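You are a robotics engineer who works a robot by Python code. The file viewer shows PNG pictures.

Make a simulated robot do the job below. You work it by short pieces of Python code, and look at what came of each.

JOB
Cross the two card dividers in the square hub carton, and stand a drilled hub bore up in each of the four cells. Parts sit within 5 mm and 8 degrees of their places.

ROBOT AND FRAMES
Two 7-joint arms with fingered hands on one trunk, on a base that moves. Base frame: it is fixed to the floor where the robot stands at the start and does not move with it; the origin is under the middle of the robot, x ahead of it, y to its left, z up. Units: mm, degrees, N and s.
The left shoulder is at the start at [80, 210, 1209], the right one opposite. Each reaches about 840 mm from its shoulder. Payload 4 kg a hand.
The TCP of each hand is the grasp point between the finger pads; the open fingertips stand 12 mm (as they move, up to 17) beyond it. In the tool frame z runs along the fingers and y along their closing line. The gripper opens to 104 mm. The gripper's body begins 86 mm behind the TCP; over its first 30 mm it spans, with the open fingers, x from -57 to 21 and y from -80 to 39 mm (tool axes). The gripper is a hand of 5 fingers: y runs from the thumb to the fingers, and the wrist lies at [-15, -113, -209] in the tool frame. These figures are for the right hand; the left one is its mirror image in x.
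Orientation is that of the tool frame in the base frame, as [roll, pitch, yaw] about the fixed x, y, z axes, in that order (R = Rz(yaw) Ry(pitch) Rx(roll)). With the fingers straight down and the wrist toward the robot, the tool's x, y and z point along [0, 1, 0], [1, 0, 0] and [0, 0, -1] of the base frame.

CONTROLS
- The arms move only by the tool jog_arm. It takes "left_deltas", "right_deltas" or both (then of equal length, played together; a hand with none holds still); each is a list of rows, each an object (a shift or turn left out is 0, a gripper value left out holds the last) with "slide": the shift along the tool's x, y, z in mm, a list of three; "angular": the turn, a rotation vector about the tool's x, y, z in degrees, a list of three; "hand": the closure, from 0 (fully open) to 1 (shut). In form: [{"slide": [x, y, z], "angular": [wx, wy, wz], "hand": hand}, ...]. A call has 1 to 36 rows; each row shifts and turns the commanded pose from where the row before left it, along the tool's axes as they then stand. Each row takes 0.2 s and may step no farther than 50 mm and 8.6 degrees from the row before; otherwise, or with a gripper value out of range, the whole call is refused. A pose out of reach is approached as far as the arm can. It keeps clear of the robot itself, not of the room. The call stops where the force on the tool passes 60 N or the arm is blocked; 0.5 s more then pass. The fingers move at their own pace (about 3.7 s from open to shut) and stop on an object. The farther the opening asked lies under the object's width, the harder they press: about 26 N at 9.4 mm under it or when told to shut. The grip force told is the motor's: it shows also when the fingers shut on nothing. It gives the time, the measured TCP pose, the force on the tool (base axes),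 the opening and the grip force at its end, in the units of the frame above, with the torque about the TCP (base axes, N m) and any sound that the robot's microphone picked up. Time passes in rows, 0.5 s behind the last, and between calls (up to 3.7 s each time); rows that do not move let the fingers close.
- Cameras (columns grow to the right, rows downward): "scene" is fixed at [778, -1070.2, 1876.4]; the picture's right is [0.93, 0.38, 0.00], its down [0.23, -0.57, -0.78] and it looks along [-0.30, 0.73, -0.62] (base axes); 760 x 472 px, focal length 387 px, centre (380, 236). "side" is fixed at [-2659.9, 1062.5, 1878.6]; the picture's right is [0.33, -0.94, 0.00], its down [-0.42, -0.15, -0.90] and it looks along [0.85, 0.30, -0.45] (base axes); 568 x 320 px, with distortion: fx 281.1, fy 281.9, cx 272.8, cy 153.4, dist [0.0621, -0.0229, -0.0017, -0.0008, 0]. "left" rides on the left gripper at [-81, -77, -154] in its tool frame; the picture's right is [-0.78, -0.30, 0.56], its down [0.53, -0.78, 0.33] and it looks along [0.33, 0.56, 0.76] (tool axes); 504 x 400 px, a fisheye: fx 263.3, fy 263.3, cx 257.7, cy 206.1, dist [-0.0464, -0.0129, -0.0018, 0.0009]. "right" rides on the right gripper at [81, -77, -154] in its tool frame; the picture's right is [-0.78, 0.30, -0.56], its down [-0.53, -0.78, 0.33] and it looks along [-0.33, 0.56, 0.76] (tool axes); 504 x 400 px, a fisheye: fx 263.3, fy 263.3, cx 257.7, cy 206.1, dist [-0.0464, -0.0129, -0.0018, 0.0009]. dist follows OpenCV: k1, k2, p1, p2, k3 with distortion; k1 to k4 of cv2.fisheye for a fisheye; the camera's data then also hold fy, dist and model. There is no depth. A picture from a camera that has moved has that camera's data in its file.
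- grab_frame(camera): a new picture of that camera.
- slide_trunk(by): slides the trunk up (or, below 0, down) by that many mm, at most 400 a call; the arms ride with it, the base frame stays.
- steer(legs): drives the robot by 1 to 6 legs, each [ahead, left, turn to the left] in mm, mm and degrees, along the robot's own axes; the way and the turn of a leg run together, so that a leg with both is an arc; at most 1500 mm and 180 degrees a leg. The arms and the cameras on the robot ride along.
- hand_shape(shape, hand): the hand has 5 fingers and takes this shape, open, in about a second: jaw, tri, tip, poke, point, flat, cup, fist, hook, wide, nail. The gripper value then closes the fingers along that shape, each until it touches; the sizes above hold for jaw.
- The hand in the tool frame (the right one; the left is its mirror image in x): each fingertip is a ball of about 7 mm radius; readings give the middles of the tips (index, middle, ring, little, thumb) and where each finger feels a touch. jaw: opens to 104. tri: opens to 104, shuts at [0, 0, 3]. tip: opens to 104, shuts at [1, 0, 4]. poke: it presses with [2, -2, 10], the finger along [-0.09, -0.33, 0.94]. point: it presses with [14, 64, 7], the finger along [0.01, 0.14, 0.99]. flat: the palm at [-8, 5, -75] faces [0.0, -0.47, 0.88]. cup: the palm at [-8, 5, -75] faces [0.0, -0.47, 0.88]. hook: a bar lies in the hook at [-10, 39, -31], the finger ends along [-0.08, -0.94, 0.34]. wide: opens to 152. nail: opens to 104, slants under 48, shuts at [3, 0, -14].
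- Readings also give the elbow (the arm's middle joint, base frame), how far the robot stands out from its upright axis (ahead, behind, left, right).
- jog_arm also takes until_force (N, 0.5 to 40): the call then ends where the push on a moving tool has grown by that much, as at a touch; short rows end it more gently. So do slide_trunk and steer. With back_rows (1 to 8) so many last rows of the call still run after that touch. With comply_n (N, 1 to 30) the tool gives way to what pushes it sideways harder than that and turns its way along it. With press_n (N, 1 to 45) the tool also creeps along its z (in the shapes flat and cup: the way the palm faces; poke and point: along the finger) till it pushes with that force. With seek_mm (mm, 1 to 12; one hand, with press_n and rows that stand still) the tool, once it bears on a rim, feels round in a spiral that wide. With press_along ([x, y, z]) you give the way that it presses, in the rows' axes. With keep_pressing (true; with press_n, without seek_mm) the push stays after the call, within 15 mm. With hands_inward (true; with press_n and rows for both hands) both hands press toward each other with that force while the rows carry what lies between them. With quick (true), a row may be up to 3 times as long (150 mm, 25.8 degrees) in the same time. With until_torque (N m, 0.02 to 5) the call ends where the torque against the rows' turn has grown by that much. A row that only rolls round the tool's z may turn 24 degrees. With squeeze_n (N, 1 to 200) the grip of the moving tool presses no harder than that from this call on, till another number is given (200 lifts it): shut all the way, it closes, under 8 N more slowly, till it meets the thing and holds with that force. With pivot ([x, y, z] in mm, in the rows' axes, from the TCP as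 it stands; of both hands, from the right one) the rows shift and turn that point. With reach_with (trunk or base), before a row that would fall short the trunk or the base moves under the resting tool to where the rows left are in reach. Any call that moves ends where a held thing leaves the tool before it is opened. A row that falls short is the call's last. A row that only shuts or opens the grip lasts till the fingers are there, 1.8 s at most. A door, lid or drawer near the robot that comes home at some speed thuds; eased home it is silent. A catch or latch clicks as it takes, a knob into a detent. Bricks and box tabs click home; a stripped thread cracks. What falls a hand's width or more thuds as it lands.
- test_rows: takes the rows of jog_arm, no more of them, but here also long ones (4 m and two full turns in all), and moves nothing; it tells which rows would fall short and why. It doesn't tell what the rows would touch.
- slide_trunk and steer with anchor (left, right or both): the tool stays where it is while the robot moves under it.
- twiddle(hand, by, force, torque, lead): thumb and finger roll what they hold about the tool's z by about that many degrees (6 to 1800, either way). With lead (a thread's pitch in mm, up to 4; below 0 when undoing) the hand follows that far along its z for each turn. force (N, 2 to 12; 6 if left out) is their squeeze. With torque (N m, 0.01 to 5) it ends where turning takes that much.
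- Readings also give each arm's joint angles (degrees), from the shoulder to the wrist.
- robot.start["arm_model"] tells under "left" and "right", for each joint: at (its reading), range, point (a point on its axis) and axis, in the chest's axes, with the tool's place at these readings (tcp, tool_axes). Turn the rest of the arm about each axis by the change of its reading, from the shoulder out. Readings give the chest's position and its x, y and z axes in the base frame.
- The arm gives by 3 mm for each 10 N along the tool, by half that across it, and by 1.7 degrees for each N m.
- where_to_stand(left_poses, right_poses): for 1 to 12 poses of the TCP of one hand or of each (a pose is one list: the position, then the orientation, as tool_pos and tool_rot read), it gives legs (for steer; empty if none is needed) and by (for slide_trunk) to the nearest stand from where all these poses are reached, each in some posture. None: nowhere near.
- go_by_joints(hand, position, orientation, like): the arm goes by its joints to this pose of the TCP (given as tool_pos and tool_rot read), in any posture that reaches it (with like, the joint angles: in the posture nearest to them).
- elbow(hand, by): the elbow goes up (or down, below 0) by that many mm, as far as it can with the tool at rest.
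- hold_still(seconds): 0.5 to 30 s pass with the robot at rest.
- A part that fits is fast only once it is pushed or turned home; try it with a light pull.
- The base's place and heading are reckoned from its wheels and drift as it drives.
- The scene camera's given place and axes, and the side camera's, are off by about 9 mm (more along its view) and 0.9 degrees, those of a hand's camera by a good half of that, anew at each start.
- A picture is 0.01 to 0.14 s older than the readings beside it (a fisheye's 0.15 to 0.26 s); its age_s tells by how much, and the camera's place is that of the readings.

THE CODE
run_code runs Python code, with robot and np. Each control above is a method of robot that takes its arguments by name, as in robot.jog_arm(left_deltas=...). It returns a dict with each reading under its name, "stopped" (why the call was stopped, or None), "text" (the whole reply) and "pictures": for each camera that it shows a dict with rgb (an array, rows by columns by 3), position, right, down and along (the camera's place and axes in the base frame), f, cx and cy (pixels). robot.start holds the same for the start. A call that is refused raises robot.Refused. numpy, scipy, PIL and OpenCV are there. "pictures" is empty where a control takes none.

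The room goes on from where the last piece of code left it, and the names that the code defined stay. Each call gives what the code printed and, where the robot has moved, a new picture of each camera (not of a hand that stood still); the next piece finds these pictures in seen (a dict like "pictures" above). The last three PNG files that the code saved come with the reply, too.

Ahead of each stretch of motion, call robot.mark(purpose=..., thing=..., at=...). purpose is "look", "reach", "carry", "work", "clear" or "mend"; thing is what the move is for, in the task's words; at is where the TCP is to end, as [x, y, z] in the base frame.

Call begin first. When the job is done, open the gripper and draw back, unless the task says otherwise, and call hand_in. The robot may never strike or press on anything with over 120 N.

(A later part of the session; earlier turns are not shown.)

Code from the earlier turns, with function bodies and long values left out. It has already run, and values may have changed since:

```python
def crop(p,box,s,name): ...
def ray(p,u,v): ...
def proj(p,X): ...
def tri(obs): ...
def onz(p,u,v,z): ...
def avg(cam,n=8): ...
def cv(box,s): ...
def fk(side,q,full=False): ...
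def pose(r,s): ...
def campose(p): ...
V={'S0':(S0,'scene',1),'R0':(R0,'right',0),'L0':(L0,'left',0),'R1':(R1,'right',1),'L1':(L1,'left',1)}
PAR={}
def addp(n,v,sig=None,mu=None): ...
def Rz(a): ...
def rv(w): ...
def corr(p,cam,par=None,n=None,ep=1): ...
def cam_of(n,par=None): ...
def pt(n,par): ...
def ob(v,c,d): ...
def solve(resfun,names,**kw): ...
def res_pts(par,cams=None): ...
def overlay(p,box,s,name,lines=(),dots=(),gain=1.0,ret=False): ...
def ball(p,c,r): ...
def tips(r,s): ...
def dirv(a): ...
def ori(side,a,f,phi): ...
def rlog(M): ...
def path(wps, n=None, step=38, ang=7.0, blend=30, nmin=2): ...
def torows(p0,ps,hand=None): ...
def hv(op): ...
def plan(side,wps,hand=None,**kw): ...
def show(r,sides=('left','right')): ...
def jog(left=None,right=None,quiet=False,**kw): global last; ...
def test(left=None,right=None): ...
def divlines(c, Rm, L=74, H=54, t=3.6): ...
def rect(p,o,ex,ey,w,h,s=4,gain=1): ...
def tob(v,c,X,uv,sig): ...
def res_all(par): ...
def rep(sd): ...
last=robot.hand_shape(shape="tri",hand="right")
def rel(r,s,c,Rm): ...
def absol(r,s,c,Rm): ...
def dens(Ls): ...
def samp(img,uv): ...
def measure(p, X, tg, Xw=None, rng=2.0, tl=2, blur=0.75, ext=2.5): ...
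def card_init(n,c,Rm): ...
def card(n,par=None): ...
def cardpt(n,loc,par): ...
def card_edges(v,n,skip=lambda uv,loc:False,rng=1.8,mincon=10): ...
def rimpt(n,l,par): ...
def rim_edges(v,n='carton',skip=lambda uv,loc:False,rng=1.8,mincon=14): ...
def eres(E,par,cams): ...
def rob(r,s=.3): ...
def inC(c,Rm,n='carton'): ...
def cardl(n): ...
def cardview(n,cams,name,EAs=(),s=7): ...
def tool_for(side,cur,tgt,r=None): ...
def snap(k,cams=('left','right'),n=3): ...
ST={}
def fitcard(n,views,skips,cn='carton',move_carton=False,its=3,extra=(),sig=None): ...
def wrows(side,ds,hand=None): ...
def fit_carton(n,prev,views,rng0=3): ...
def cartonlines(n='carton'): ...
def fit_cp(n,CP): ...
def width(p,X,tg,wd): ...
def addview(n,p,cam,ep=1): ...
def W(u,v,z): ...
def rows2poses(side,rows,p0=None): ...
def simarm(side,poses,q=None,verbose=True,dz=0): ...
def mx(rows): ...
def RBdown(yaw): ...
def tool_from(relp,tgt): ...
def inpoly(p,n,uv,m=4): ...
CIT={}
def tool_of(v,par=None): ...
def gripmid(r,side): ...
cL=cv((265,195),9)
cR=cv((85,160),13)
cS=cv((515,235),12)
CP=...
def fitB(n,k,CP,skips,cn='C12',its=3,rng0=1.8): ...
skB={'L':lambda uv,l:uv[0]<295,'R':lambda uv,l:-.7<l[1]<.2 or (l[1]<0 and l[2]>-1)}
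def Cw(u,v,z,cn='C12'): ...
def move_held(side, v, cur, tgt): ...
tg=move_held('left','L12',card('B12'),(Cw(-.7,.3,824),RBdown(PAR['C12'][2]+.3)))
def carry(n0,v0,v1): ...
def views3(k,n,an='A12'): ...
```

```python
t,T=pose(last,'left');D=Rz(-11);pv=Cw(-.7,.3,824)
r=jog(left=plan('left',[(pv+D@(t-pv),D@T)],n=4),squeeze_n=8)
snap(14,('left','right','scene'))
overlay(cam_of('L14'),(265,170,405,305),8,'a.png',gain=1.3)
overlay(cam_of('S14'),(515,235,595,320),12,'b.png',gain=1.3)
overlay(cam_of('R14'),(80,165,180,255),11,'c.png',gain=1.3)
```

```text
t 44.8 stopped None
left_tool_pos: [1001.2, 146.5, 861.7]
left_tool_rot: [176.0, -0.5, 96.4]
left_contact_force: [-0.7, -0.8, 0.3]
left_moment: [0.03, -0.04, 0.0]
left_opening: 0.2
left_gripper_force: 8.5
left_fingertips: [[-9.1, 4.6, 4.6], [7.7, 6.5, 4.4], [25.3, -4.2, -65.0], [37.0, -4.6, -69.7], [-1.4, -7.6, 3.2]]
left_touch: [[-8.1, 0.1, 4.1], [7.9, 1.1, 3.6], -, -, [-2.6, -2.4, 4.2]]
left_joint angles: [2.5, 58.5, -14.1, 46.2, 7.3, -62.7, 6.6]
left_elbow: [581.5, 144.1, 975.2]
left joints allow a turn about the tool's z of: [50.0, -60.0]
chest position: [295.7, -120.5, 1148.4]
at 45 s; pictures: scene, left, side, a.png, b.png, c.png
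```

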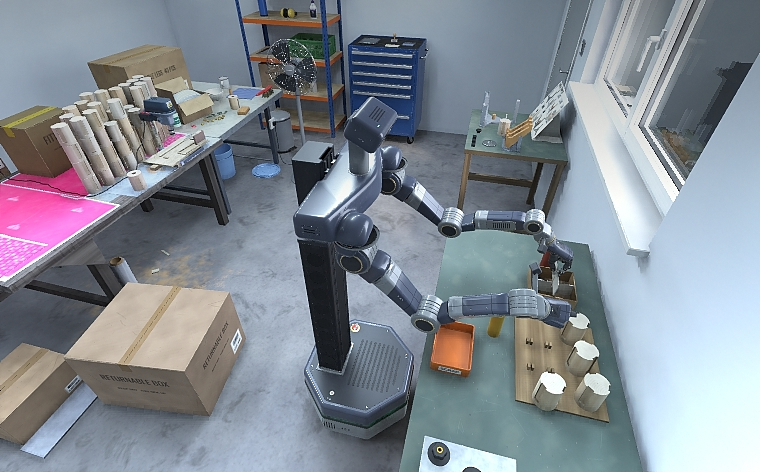

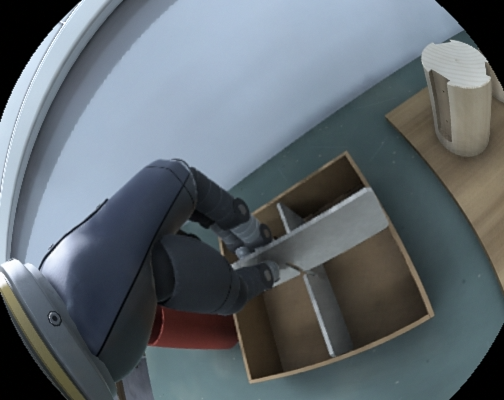

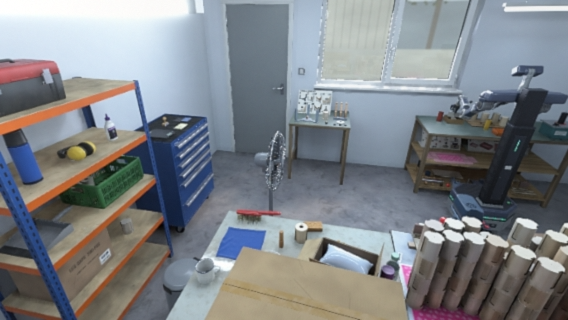

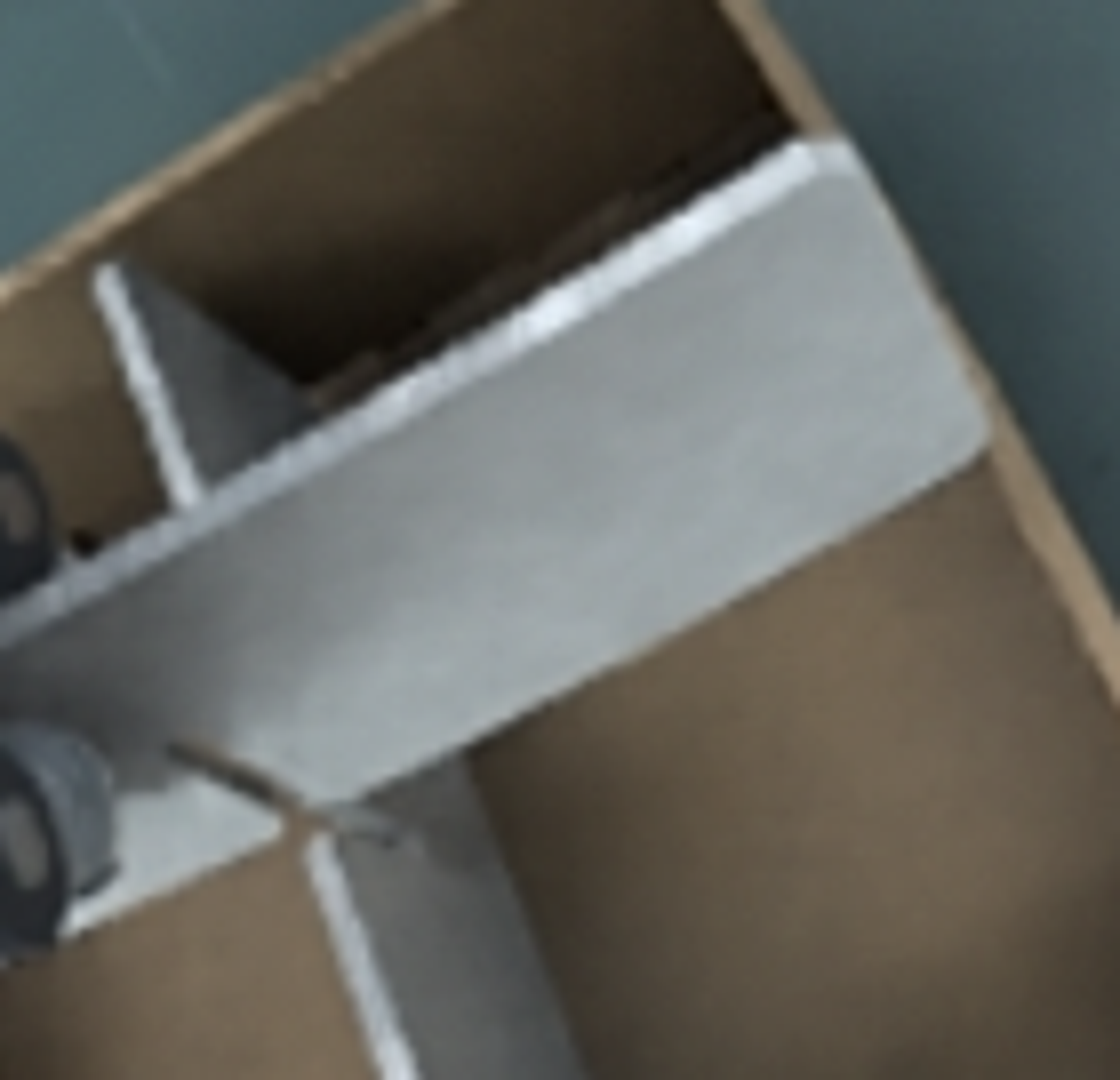

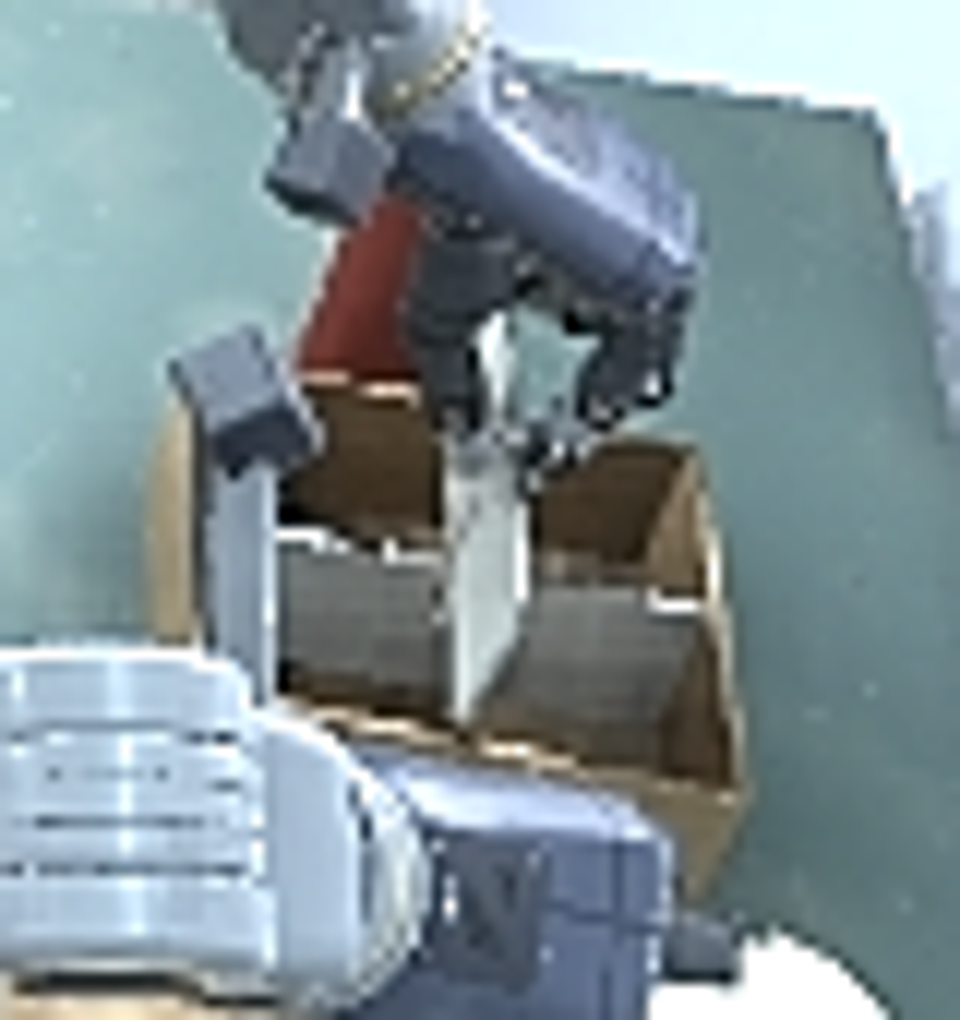

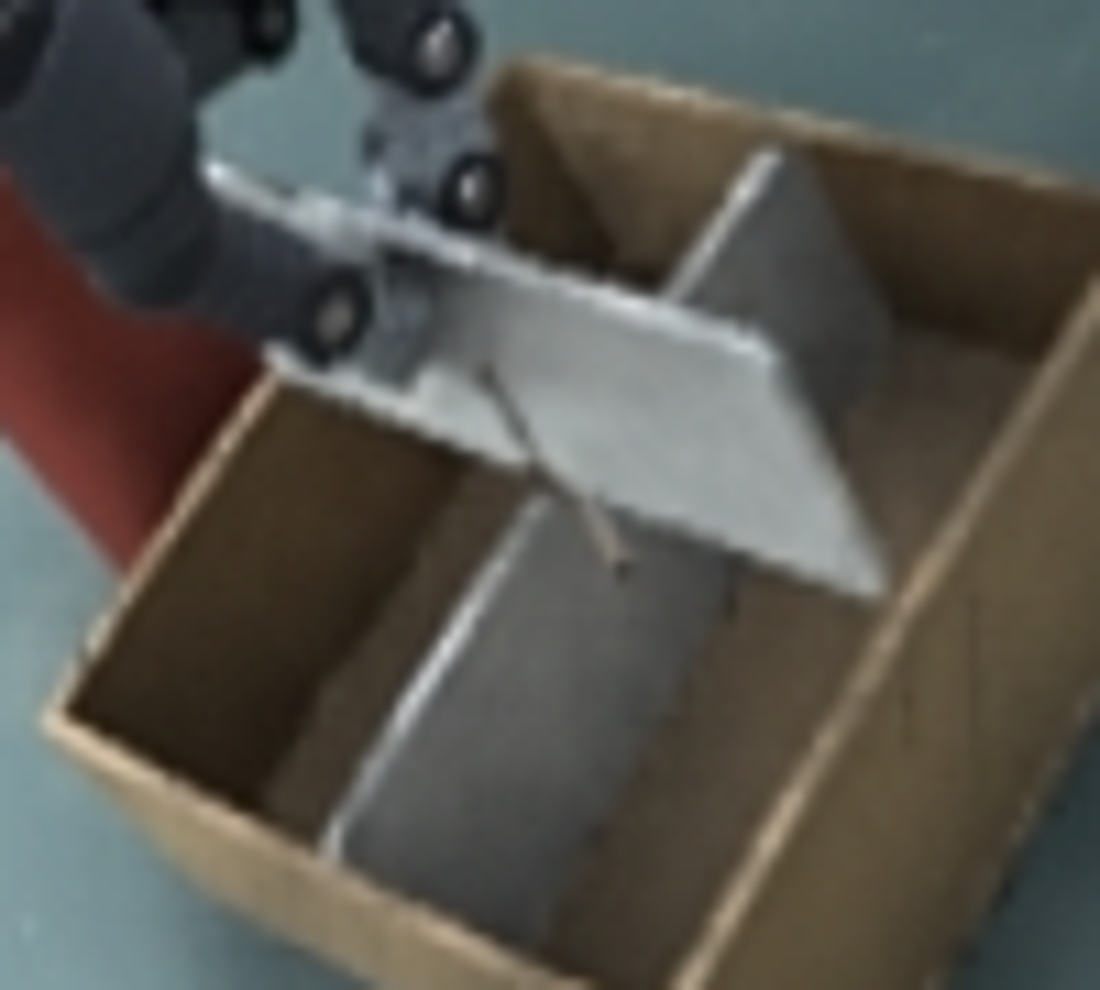

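```python
cL=cv((265,170),8);cR=cv((80,165),11);cS=cv((515,235),12)
CP=[('L14',cL(806,156),(0,1,-1,-2.6,0),.4),('L14',cL(306,817),(-1.5,0,0,0,0),.5),('L14',cL(176,755),(-1.5,0,-.5,0,0),.6),('L14',cL(976,457),(-1.5,1,0,-2.6,0),.6),
('R14',cR(762,352),(0,1,-1,-2.6,0),.4),('R14',cR(211,173),(0,-1,-1,2.6,0),1.0),('R14',cR(884,594),(0,1,0,-1,-1),.5),('R14',cR(535,472),(-1.5,0,0,0,0),.5),('R14',cR(484,372),(-1.5,0,-.5,0,0),.5),
('S14',cS(462,724),(0,1,0,-1,-1),.7),('S14',cS(522,600),(0,1,-1,-2.6,0),.7)]
card_init('B14',Cw(0,0,824),RBdown(6))
skB={'L':lambda uv,l:uv[0]<295 and not(l[2]==0 and uv[0]>276),'R':lambda uv,l:(l[1]<.2 and l[2]<0) or l[1]<-.7}
fitB('B14',14,CP,skB)
def views3(k,n,an='A12'):
    overlay(cam_of('L%d'%k),(265,170,405,305),8,'a.png',cardl(n)+cardl(an),gain=1.3)
    overlay(cam_of('S%d'%k),(515,235,595,320),12,'b.png',cardl(n)+cardl(an),gain=1.3)
    overlay(cam_of('R%d'%k),(80,165,180,255),11,'c.png',cardl(n)+cardl(an),gain=1.3)
views3(14,'B14')
```

```text
[('L14', 30, 0.1), ('R14', 37, 0.25), ('L14', 50, 0.3), ('R14', 47, 0.05)] [ 0.88 -0.83  2.1   0.87 -0.78 -1.77 -0.51  0.57 -2.29 -1.18 -4.39 -2.02  0.32 -0.1   2.3   1.12 -0.44 -1.14 -0.43  0.58  0.08  0.85]
B14 [-1.55  1.8   1.3   0.06 -4.23  1.8 ] [0.25 0.3  0.49 0.3  0.21 0.22]
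n_L14 [ 0.13 -0.21 -1.19 -0.2  -0.08 -0.31] [0.38 0.34 0.24 0.09 0.1  0.1 ]
n_R14 [-0.24  0.36 -0.14 -0.12 -0.05 -0.09] [0.5  0.5  0.52 0.08 0.07 0.1 ]
grip in card [ -0.14 -11.09 -36.06]
[ -1.54  -1.81 822.7 ] [[ 57.12  -1.46  -4.22]
 [ -1.45 -57.28   0.1 ]
 [ -4.23   0.   -57.14]]
at 45 s; pictures: a.png, b.png, c.png
```

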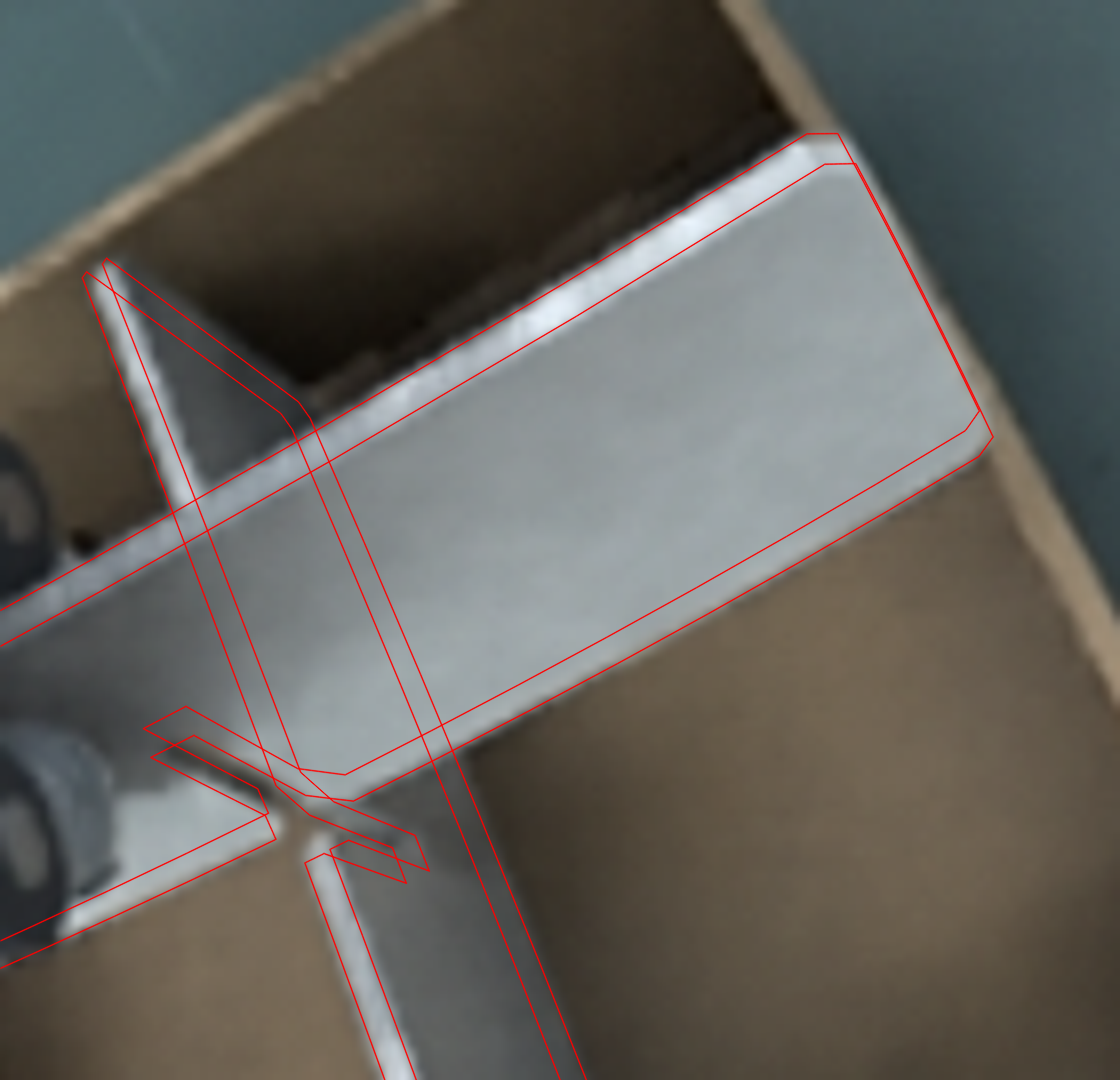

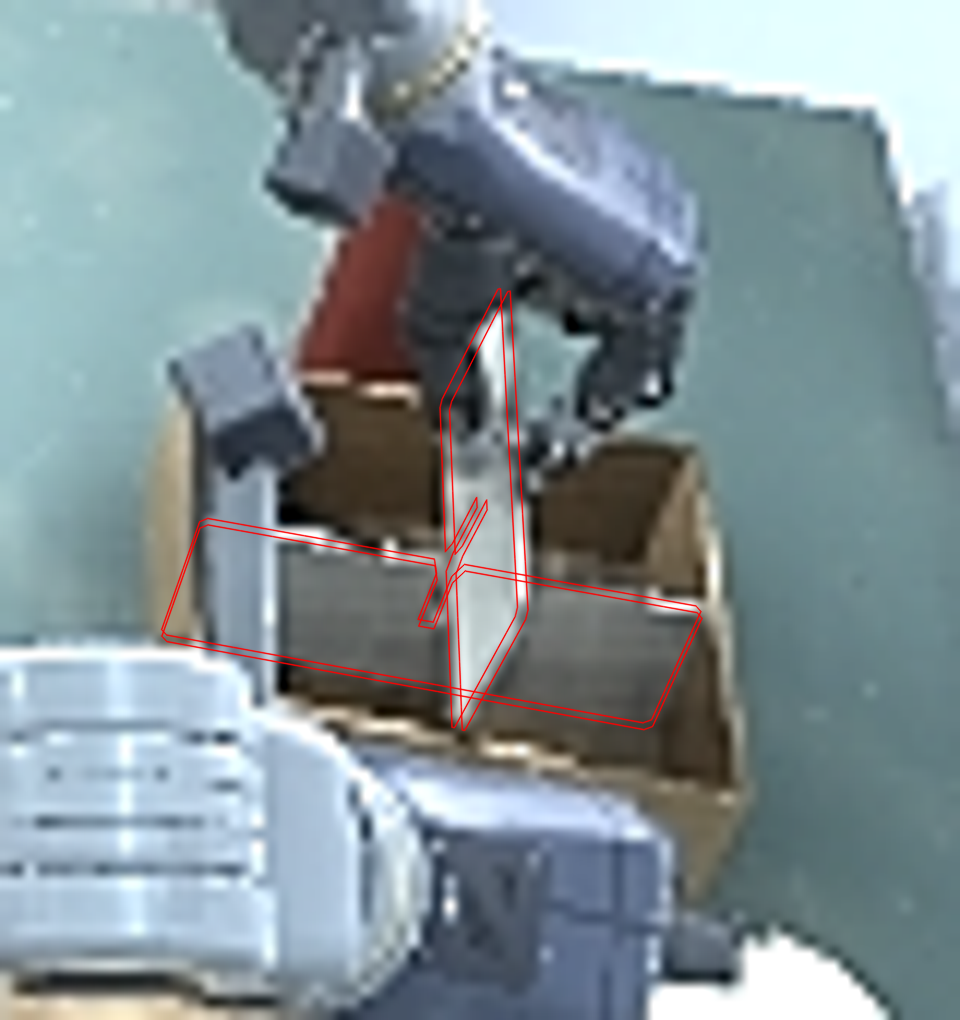

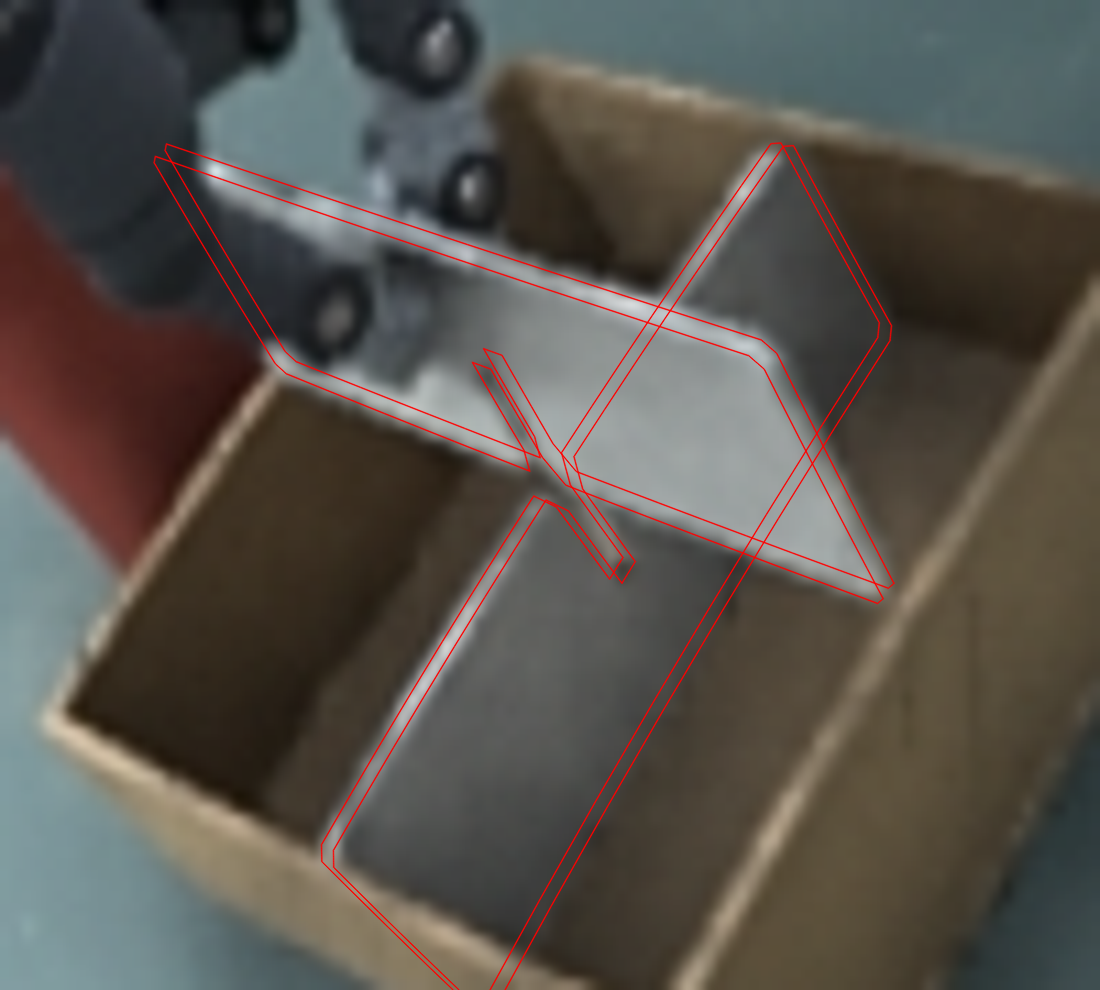

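```python
snap(15,('left','right','scene'))
print(np.abs(V['L15'][0]['rgb'].astype(int)-V['L14'][0]['rgb']).mean(),V['L15'][0]['position'],V['L14'][0]['position'],V['L15'][0]['age_s'])
card_init('B15',*card('B14'))
fitB('B15',15,[],skB,rng0=2.5)
views3(15,'B15')
```

```text
2.813131613756614 [ 923.5   53.4 1011.6] [ 923.5   53.4 1011.6] 0.203
[('L15', 31, 0.12), ('R15', 37, 0.14), ('L15', 50, 0.26), ('R15', 49, 0.05)] []
B15 [-0.15  1.59 -0.36 -1.27  0.22  0.58] [0.43 0.37 0.83 0.55 0.24 0.32]
n_L15 [-0.02 -0.24 -1.3  -0.22 -0.07 -0.37] [0.38 0.34 0.23 0.09 0.1  0.09]
n_R15 [-0.3   0.47  0.06 -0.13 -0.05 -0.06] [0.5  0.5  0.52 0.07 0.07 0.1 ]
grip in card [ -0.06 -11.92 -36.09]
[ -1.7   -3.4  823.07] [[ 57.12  -1.94  -4.04]
 [ -2.03 -57.25  -1.17]
 [ -4.     1.31 -57.14]]
at 45 s; pictures: a.png, b.png, c.png
```

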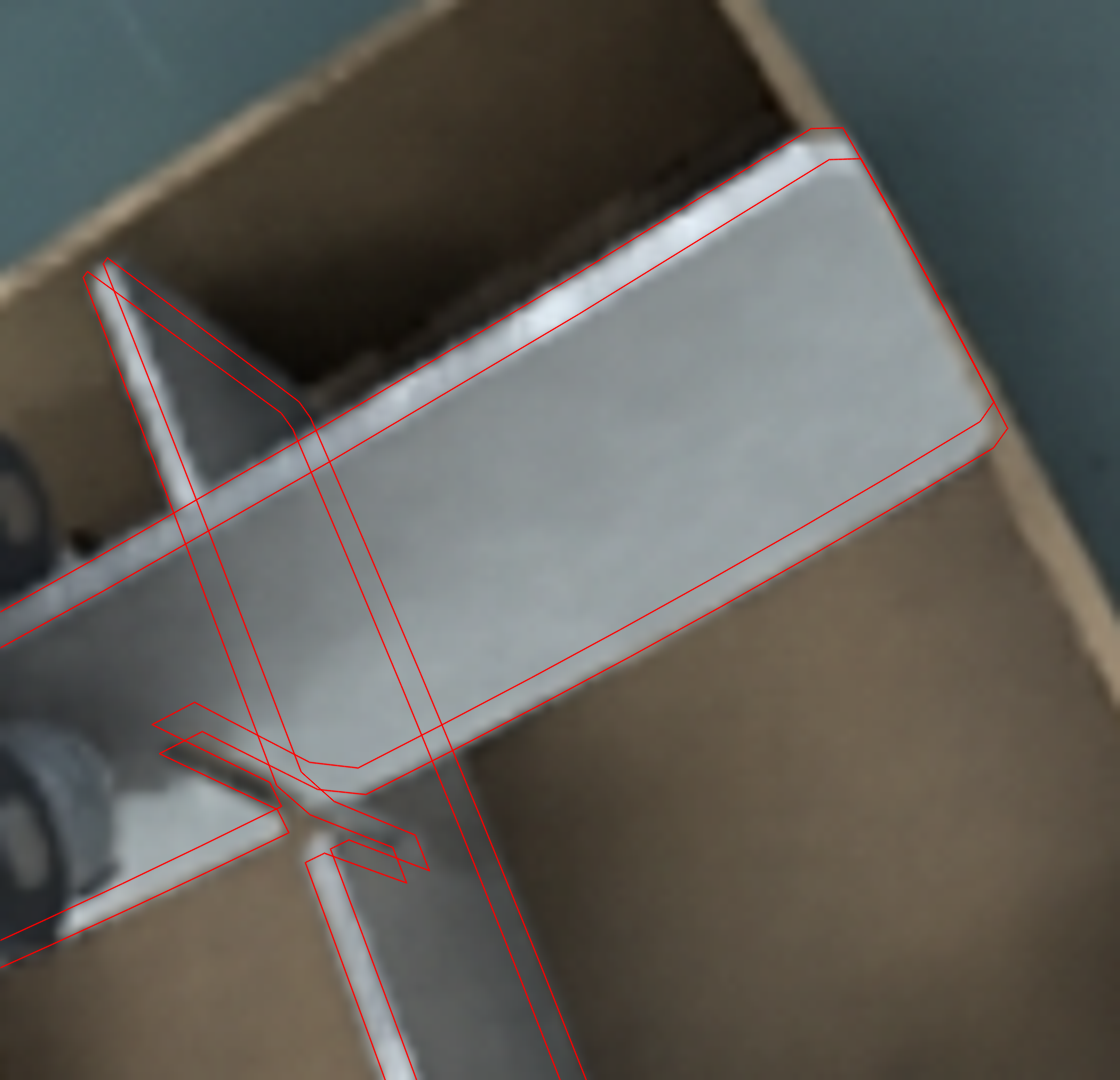

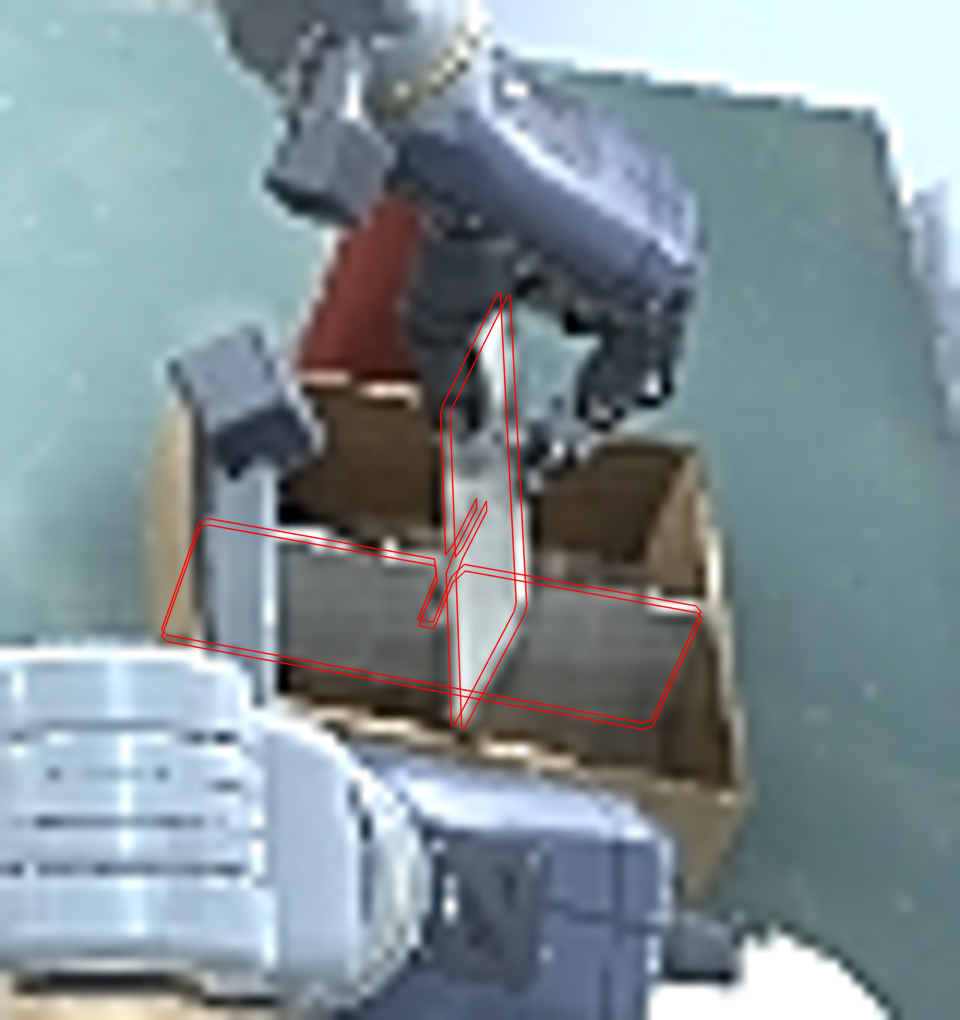

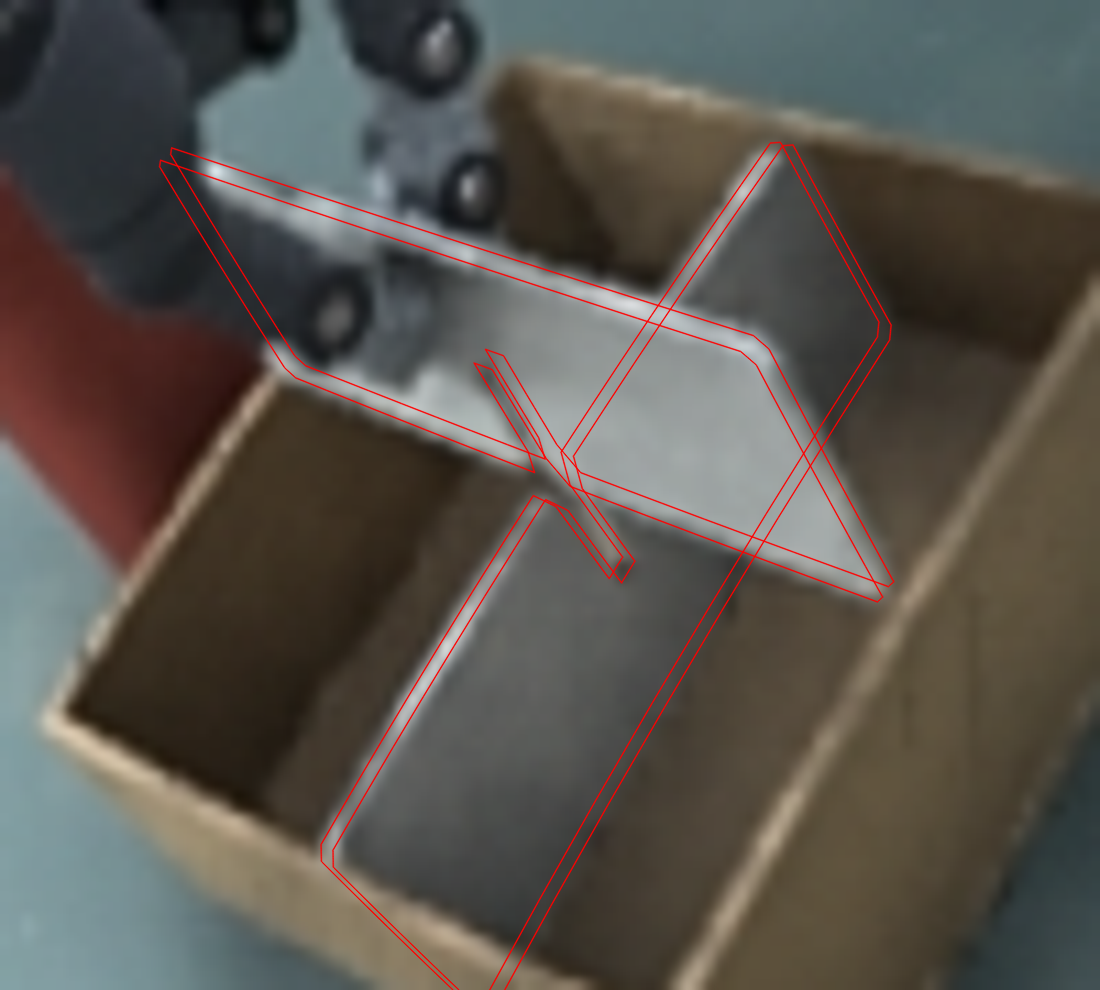

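```python
last=robot.hold_still(seconds=0.5);show(last,['left'])
snap(16,('left','right','scene'))
card_init('B16',*card('B14'))
fitB('B16',16,[],skB,rng0=2.2)
views3(16,'B16')
overlay(cam_of('L16'),(265,170,405,305),8,'b.png',gain=1.3)
```

```text
t 45.3 stopped None
left_tool_pos: [1001.1, 146.3, 861.8]
left_tool_rot: [176.0, -0.5, 96.4]
left_contact_force: [-0.3, 0.6, 0.4]
left_mean force: [0.11, 0.36, -0.38]
left_moment: [0.04, 0.06, 0.0]
left_opening: 0.2
left_gripper_force: 8.0
left_fingertips: [[-9.1, 4.6, 4.6], [7.7, 6.5, 4.4], [25.3, -4.2, -65.0], [37.0, -4.6, -69.7], [-1.4, -7.6, 3.2]]
left_touch: [[-9.0, -0.3, 3.2], [8.2, 0.8, 4.2], -, -, [-2.2, -3.1, 4.3]]
left_joint angles: [2.5, 58.5, -14.1, 46.2, 7.3, -62.7, 6.7]
left_elbow: [581.5, 144.1, 975.2]
chest position: [295.6, -120.5, 1148.4]
[('L16', 30, 0.09), ('R16', 37, 0.15), ('L16', 49, 0.06), ('R16', 48, 0.05)] []
B16 [-0.09  1.06 -0.99 -1.19  0.75  1.75] [0.42 0.32 0.84 0.51 0.24 0.3 ]
n_L16 [-0.3   0.28 -0.94 -0.08 -0.02  0.03] [0.37 0.32 0.19 0.08 0.09 0.08]
n_R16 [-0.23  0.36  0.03 -0.13 -0.05 -0.08] [0.5  0.5  0.52 0.07 0.07 0.1 ]
grip in card [  0.19 -11.75 -35.43]
[ -1.59  -2.87 823.69] [[ 57.1   -3.12  -3.52]
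 [ -3.2  -57.2   -1.11]
 [ -3.45   1.31 -57.18]]
at 45 s; pictures: scene, side, a.png, c.png, b.png
```

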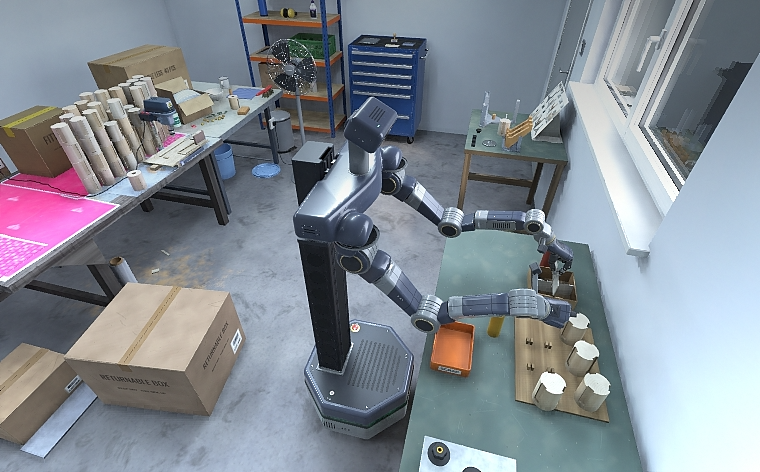

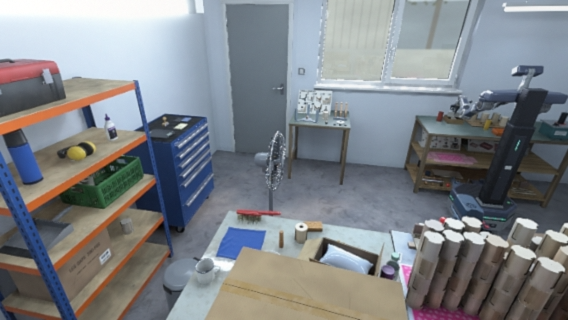

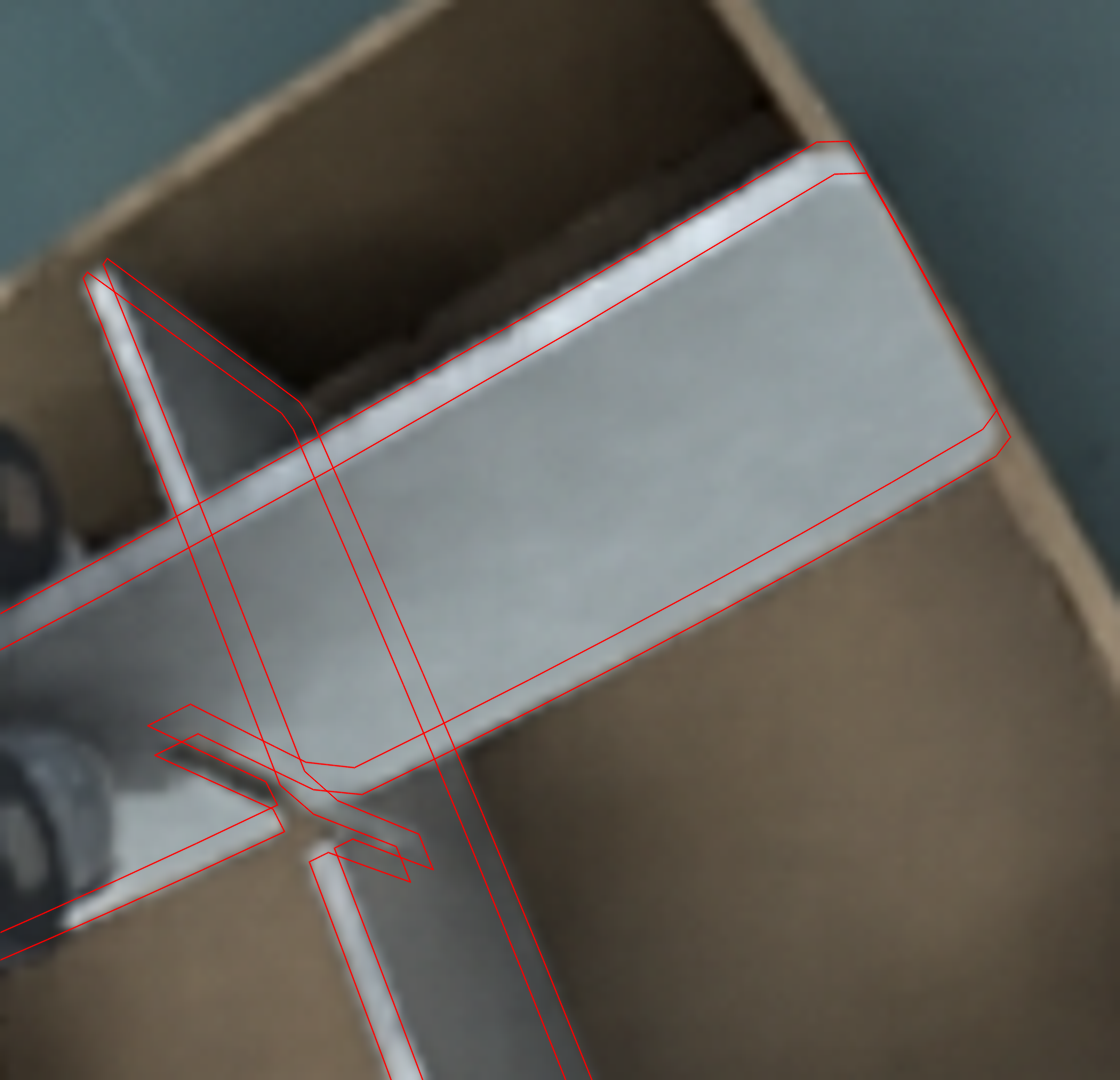

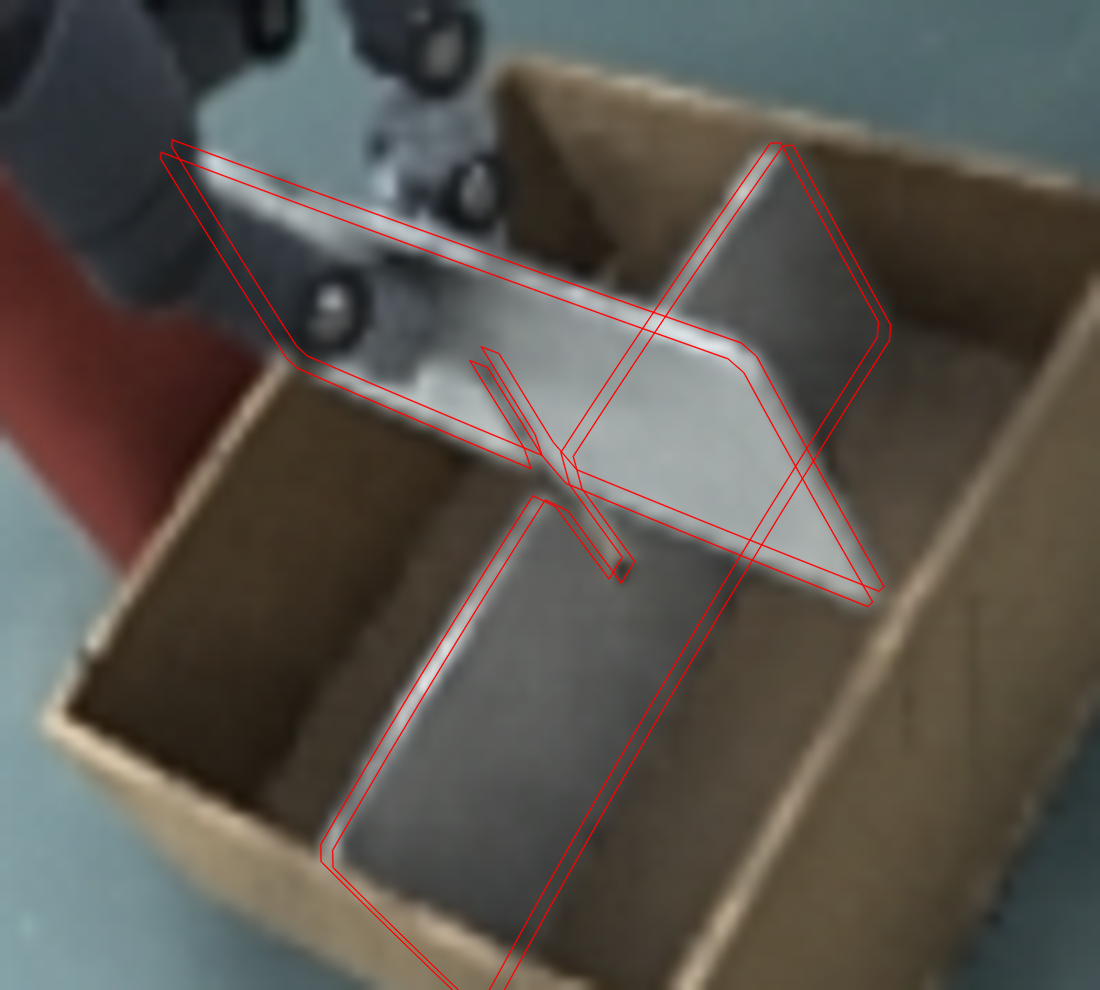

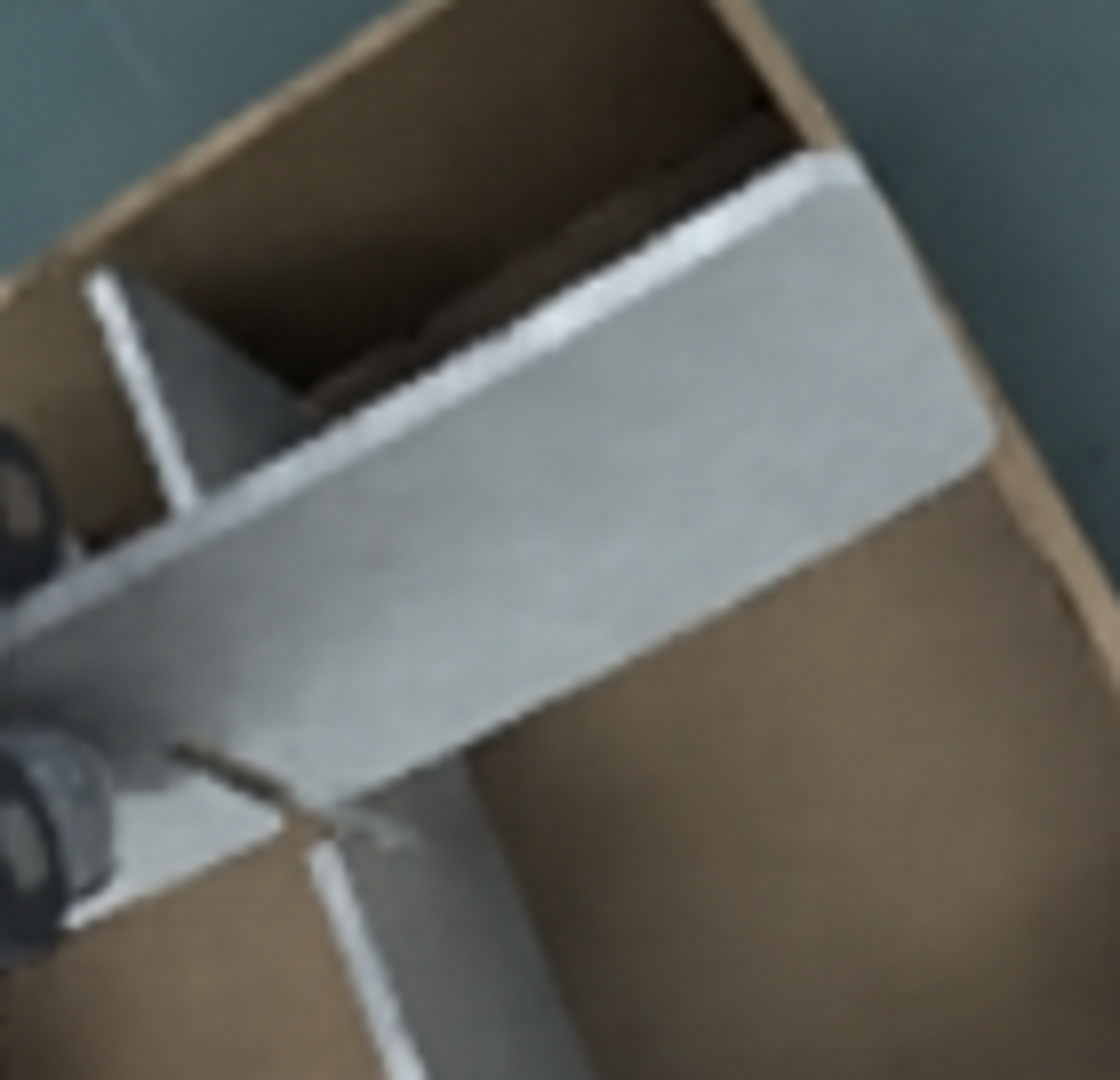

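```python
CP=[('L16',cL(812,167),(0,1,-1,-2.6,0),.5),('L16',cL(307,815),(-1.5,0,0,-1,0),.6),('L16',cL(174,750),(-1.5,0,-.5,0,0),.6),('L16',cL(982,459),(-1.5,1,0,-2.6,0),.6),('L16',cL(996,433),(-1.5,1,0,0,-3),.4),('L16',cL(866,186),(-1.5,1,-1,0,3),.4),
('R16',cR(484,372),(-1.5,0,-.5,0,0),.8)]
skB2={'L':lambda uv,l:skB['L'](uv,l) or abs(l[1])==1,'R':skB['R']}
fitB('B16',16,CP,skB2)
cardview('B16',[(v,cam_of(v)) for v in ('L16','R16')],'a.png',(),6)
```

```text
[('L16', 22, 0.08), ('R16', 37, 0.15), ('L16', 49, 0.09), ('R16', 49, 0.05)] [ 0.07 -0.04  0.35  1.04 -0.4  -0.62 -0.05  0.73  1.11  0.98 -0.65 -0.59 -0.68 -0.89]
B16 [ 0.19  0.19 -0.48 -0.84  0.79  1.48] [0.28 0.25 0.54 0.3  0.21 0.21]
n_L16 [-0.3   0.31 -0.94 -0.08 -0.01  0.04] [0.37 0.32 0.19 0.08 0.09 0.08]
n_R16 [-0.2   0.32  0.03 -0.12 -0.05 -0.09] [0.5  0.5  0.52 0.07 0.07 0.1 ]
grip in card [  0.01 -11.08 -35.85]
[ -1.32  -2.   823.16] [[ 57.12  -2.88  -3.47]
 [ -2.93 -57.22  -0.77]
 [ -3.43   0.94 -57.19]]
at 45 s; pictures: a.png
```

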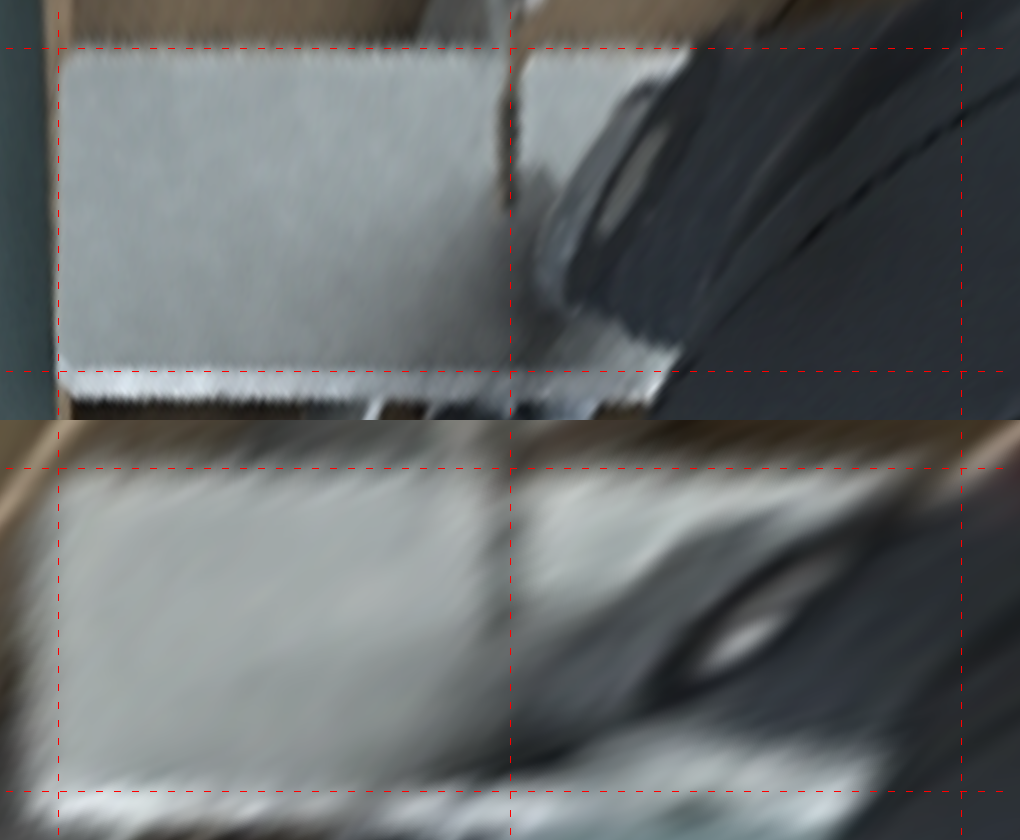

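```python
tg=move_held('left','L16',card('B16'),(Cw(-.8,.3,821.3),RBdown(PAR['C12'][2]+.5)))
r=jog(left=plan('left',[tg],n=3)+[{},{}])
snap(17,('left','right','scene'))
card_init('B17',*carry('B16','L16','L17'))
fitB('B17',17,[],skB,rng0=2.5)
views3(17,'B17')
overlay(cam_of('L17'),(265,170,405,305),8,'b.png',gain=1.3)
```

```text
t 47.4 stopped None
left_tool_pos: [998.0, 147.9, 861.5]
left_tool_rot: [172.5, -1.2, 99.7]
left_contact_force: [0.5, -0.5, 0.6]
left_mean force: [-0.17, 0.19, 0.02]
left_moment: [-0.02, 0.0, 0.01]
left_opening: 0.2
left_gripper_force: 7.6
left_fingertips: [[-8.2, 5.5, 4.0], [8.7, 6.2, 5.1], [25.3, -4.2, -65.0], [37.0, -4.6, -69.7], [0.7, -6.9, 2.8]]
left_touch: [[-7.8, -0.4, 4.6], [8.4, 2.3, 3.7], -, -, [0.7, -1.3, 4.4]]
left_joint angles: [2.5, 55.0, -14.9, 51.1, 2.9, -61.2, 11.7]
left_elbow: [572.8, 145.7, 958.7]
left joints allow a turn about the tool's z of: [60.0, -60.0]
chest position: [295.6, -120.5, 1148.4]
[('L17', 30, 0.06), ('R17', 33, 0.1), ('L17', 55, 0.1), ('R17', 48, 0.1)] []
B17 [-2.46 -0.79  0.62  0.9  -1.16  0.23] [0.39 0.29 0.81 0.49 0.24 0.29]
n_L17 [ 0.94  0.96 -0.67 -0.14  0.16 -0.02] [0.37 0.31 0.18 0.08 0.09 0.08]
n_R17 [-0.15  0.25 -0.08 -0.12 -0.05 -0.09] [0.5  0.5  0.53 0.08 0.07 0.1 ]
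grip in card [  0.25 -11.63 -35.59]
[ -0.9    2.25 821.68] [[ 57.29  -0.04  -1.26]
 [ -0.01 -57.29   0.92]
 [ -1.26  -0.92 -57.27]]
at 47 s; pictures: scene, left, side, a.png, c.png, b.png
```

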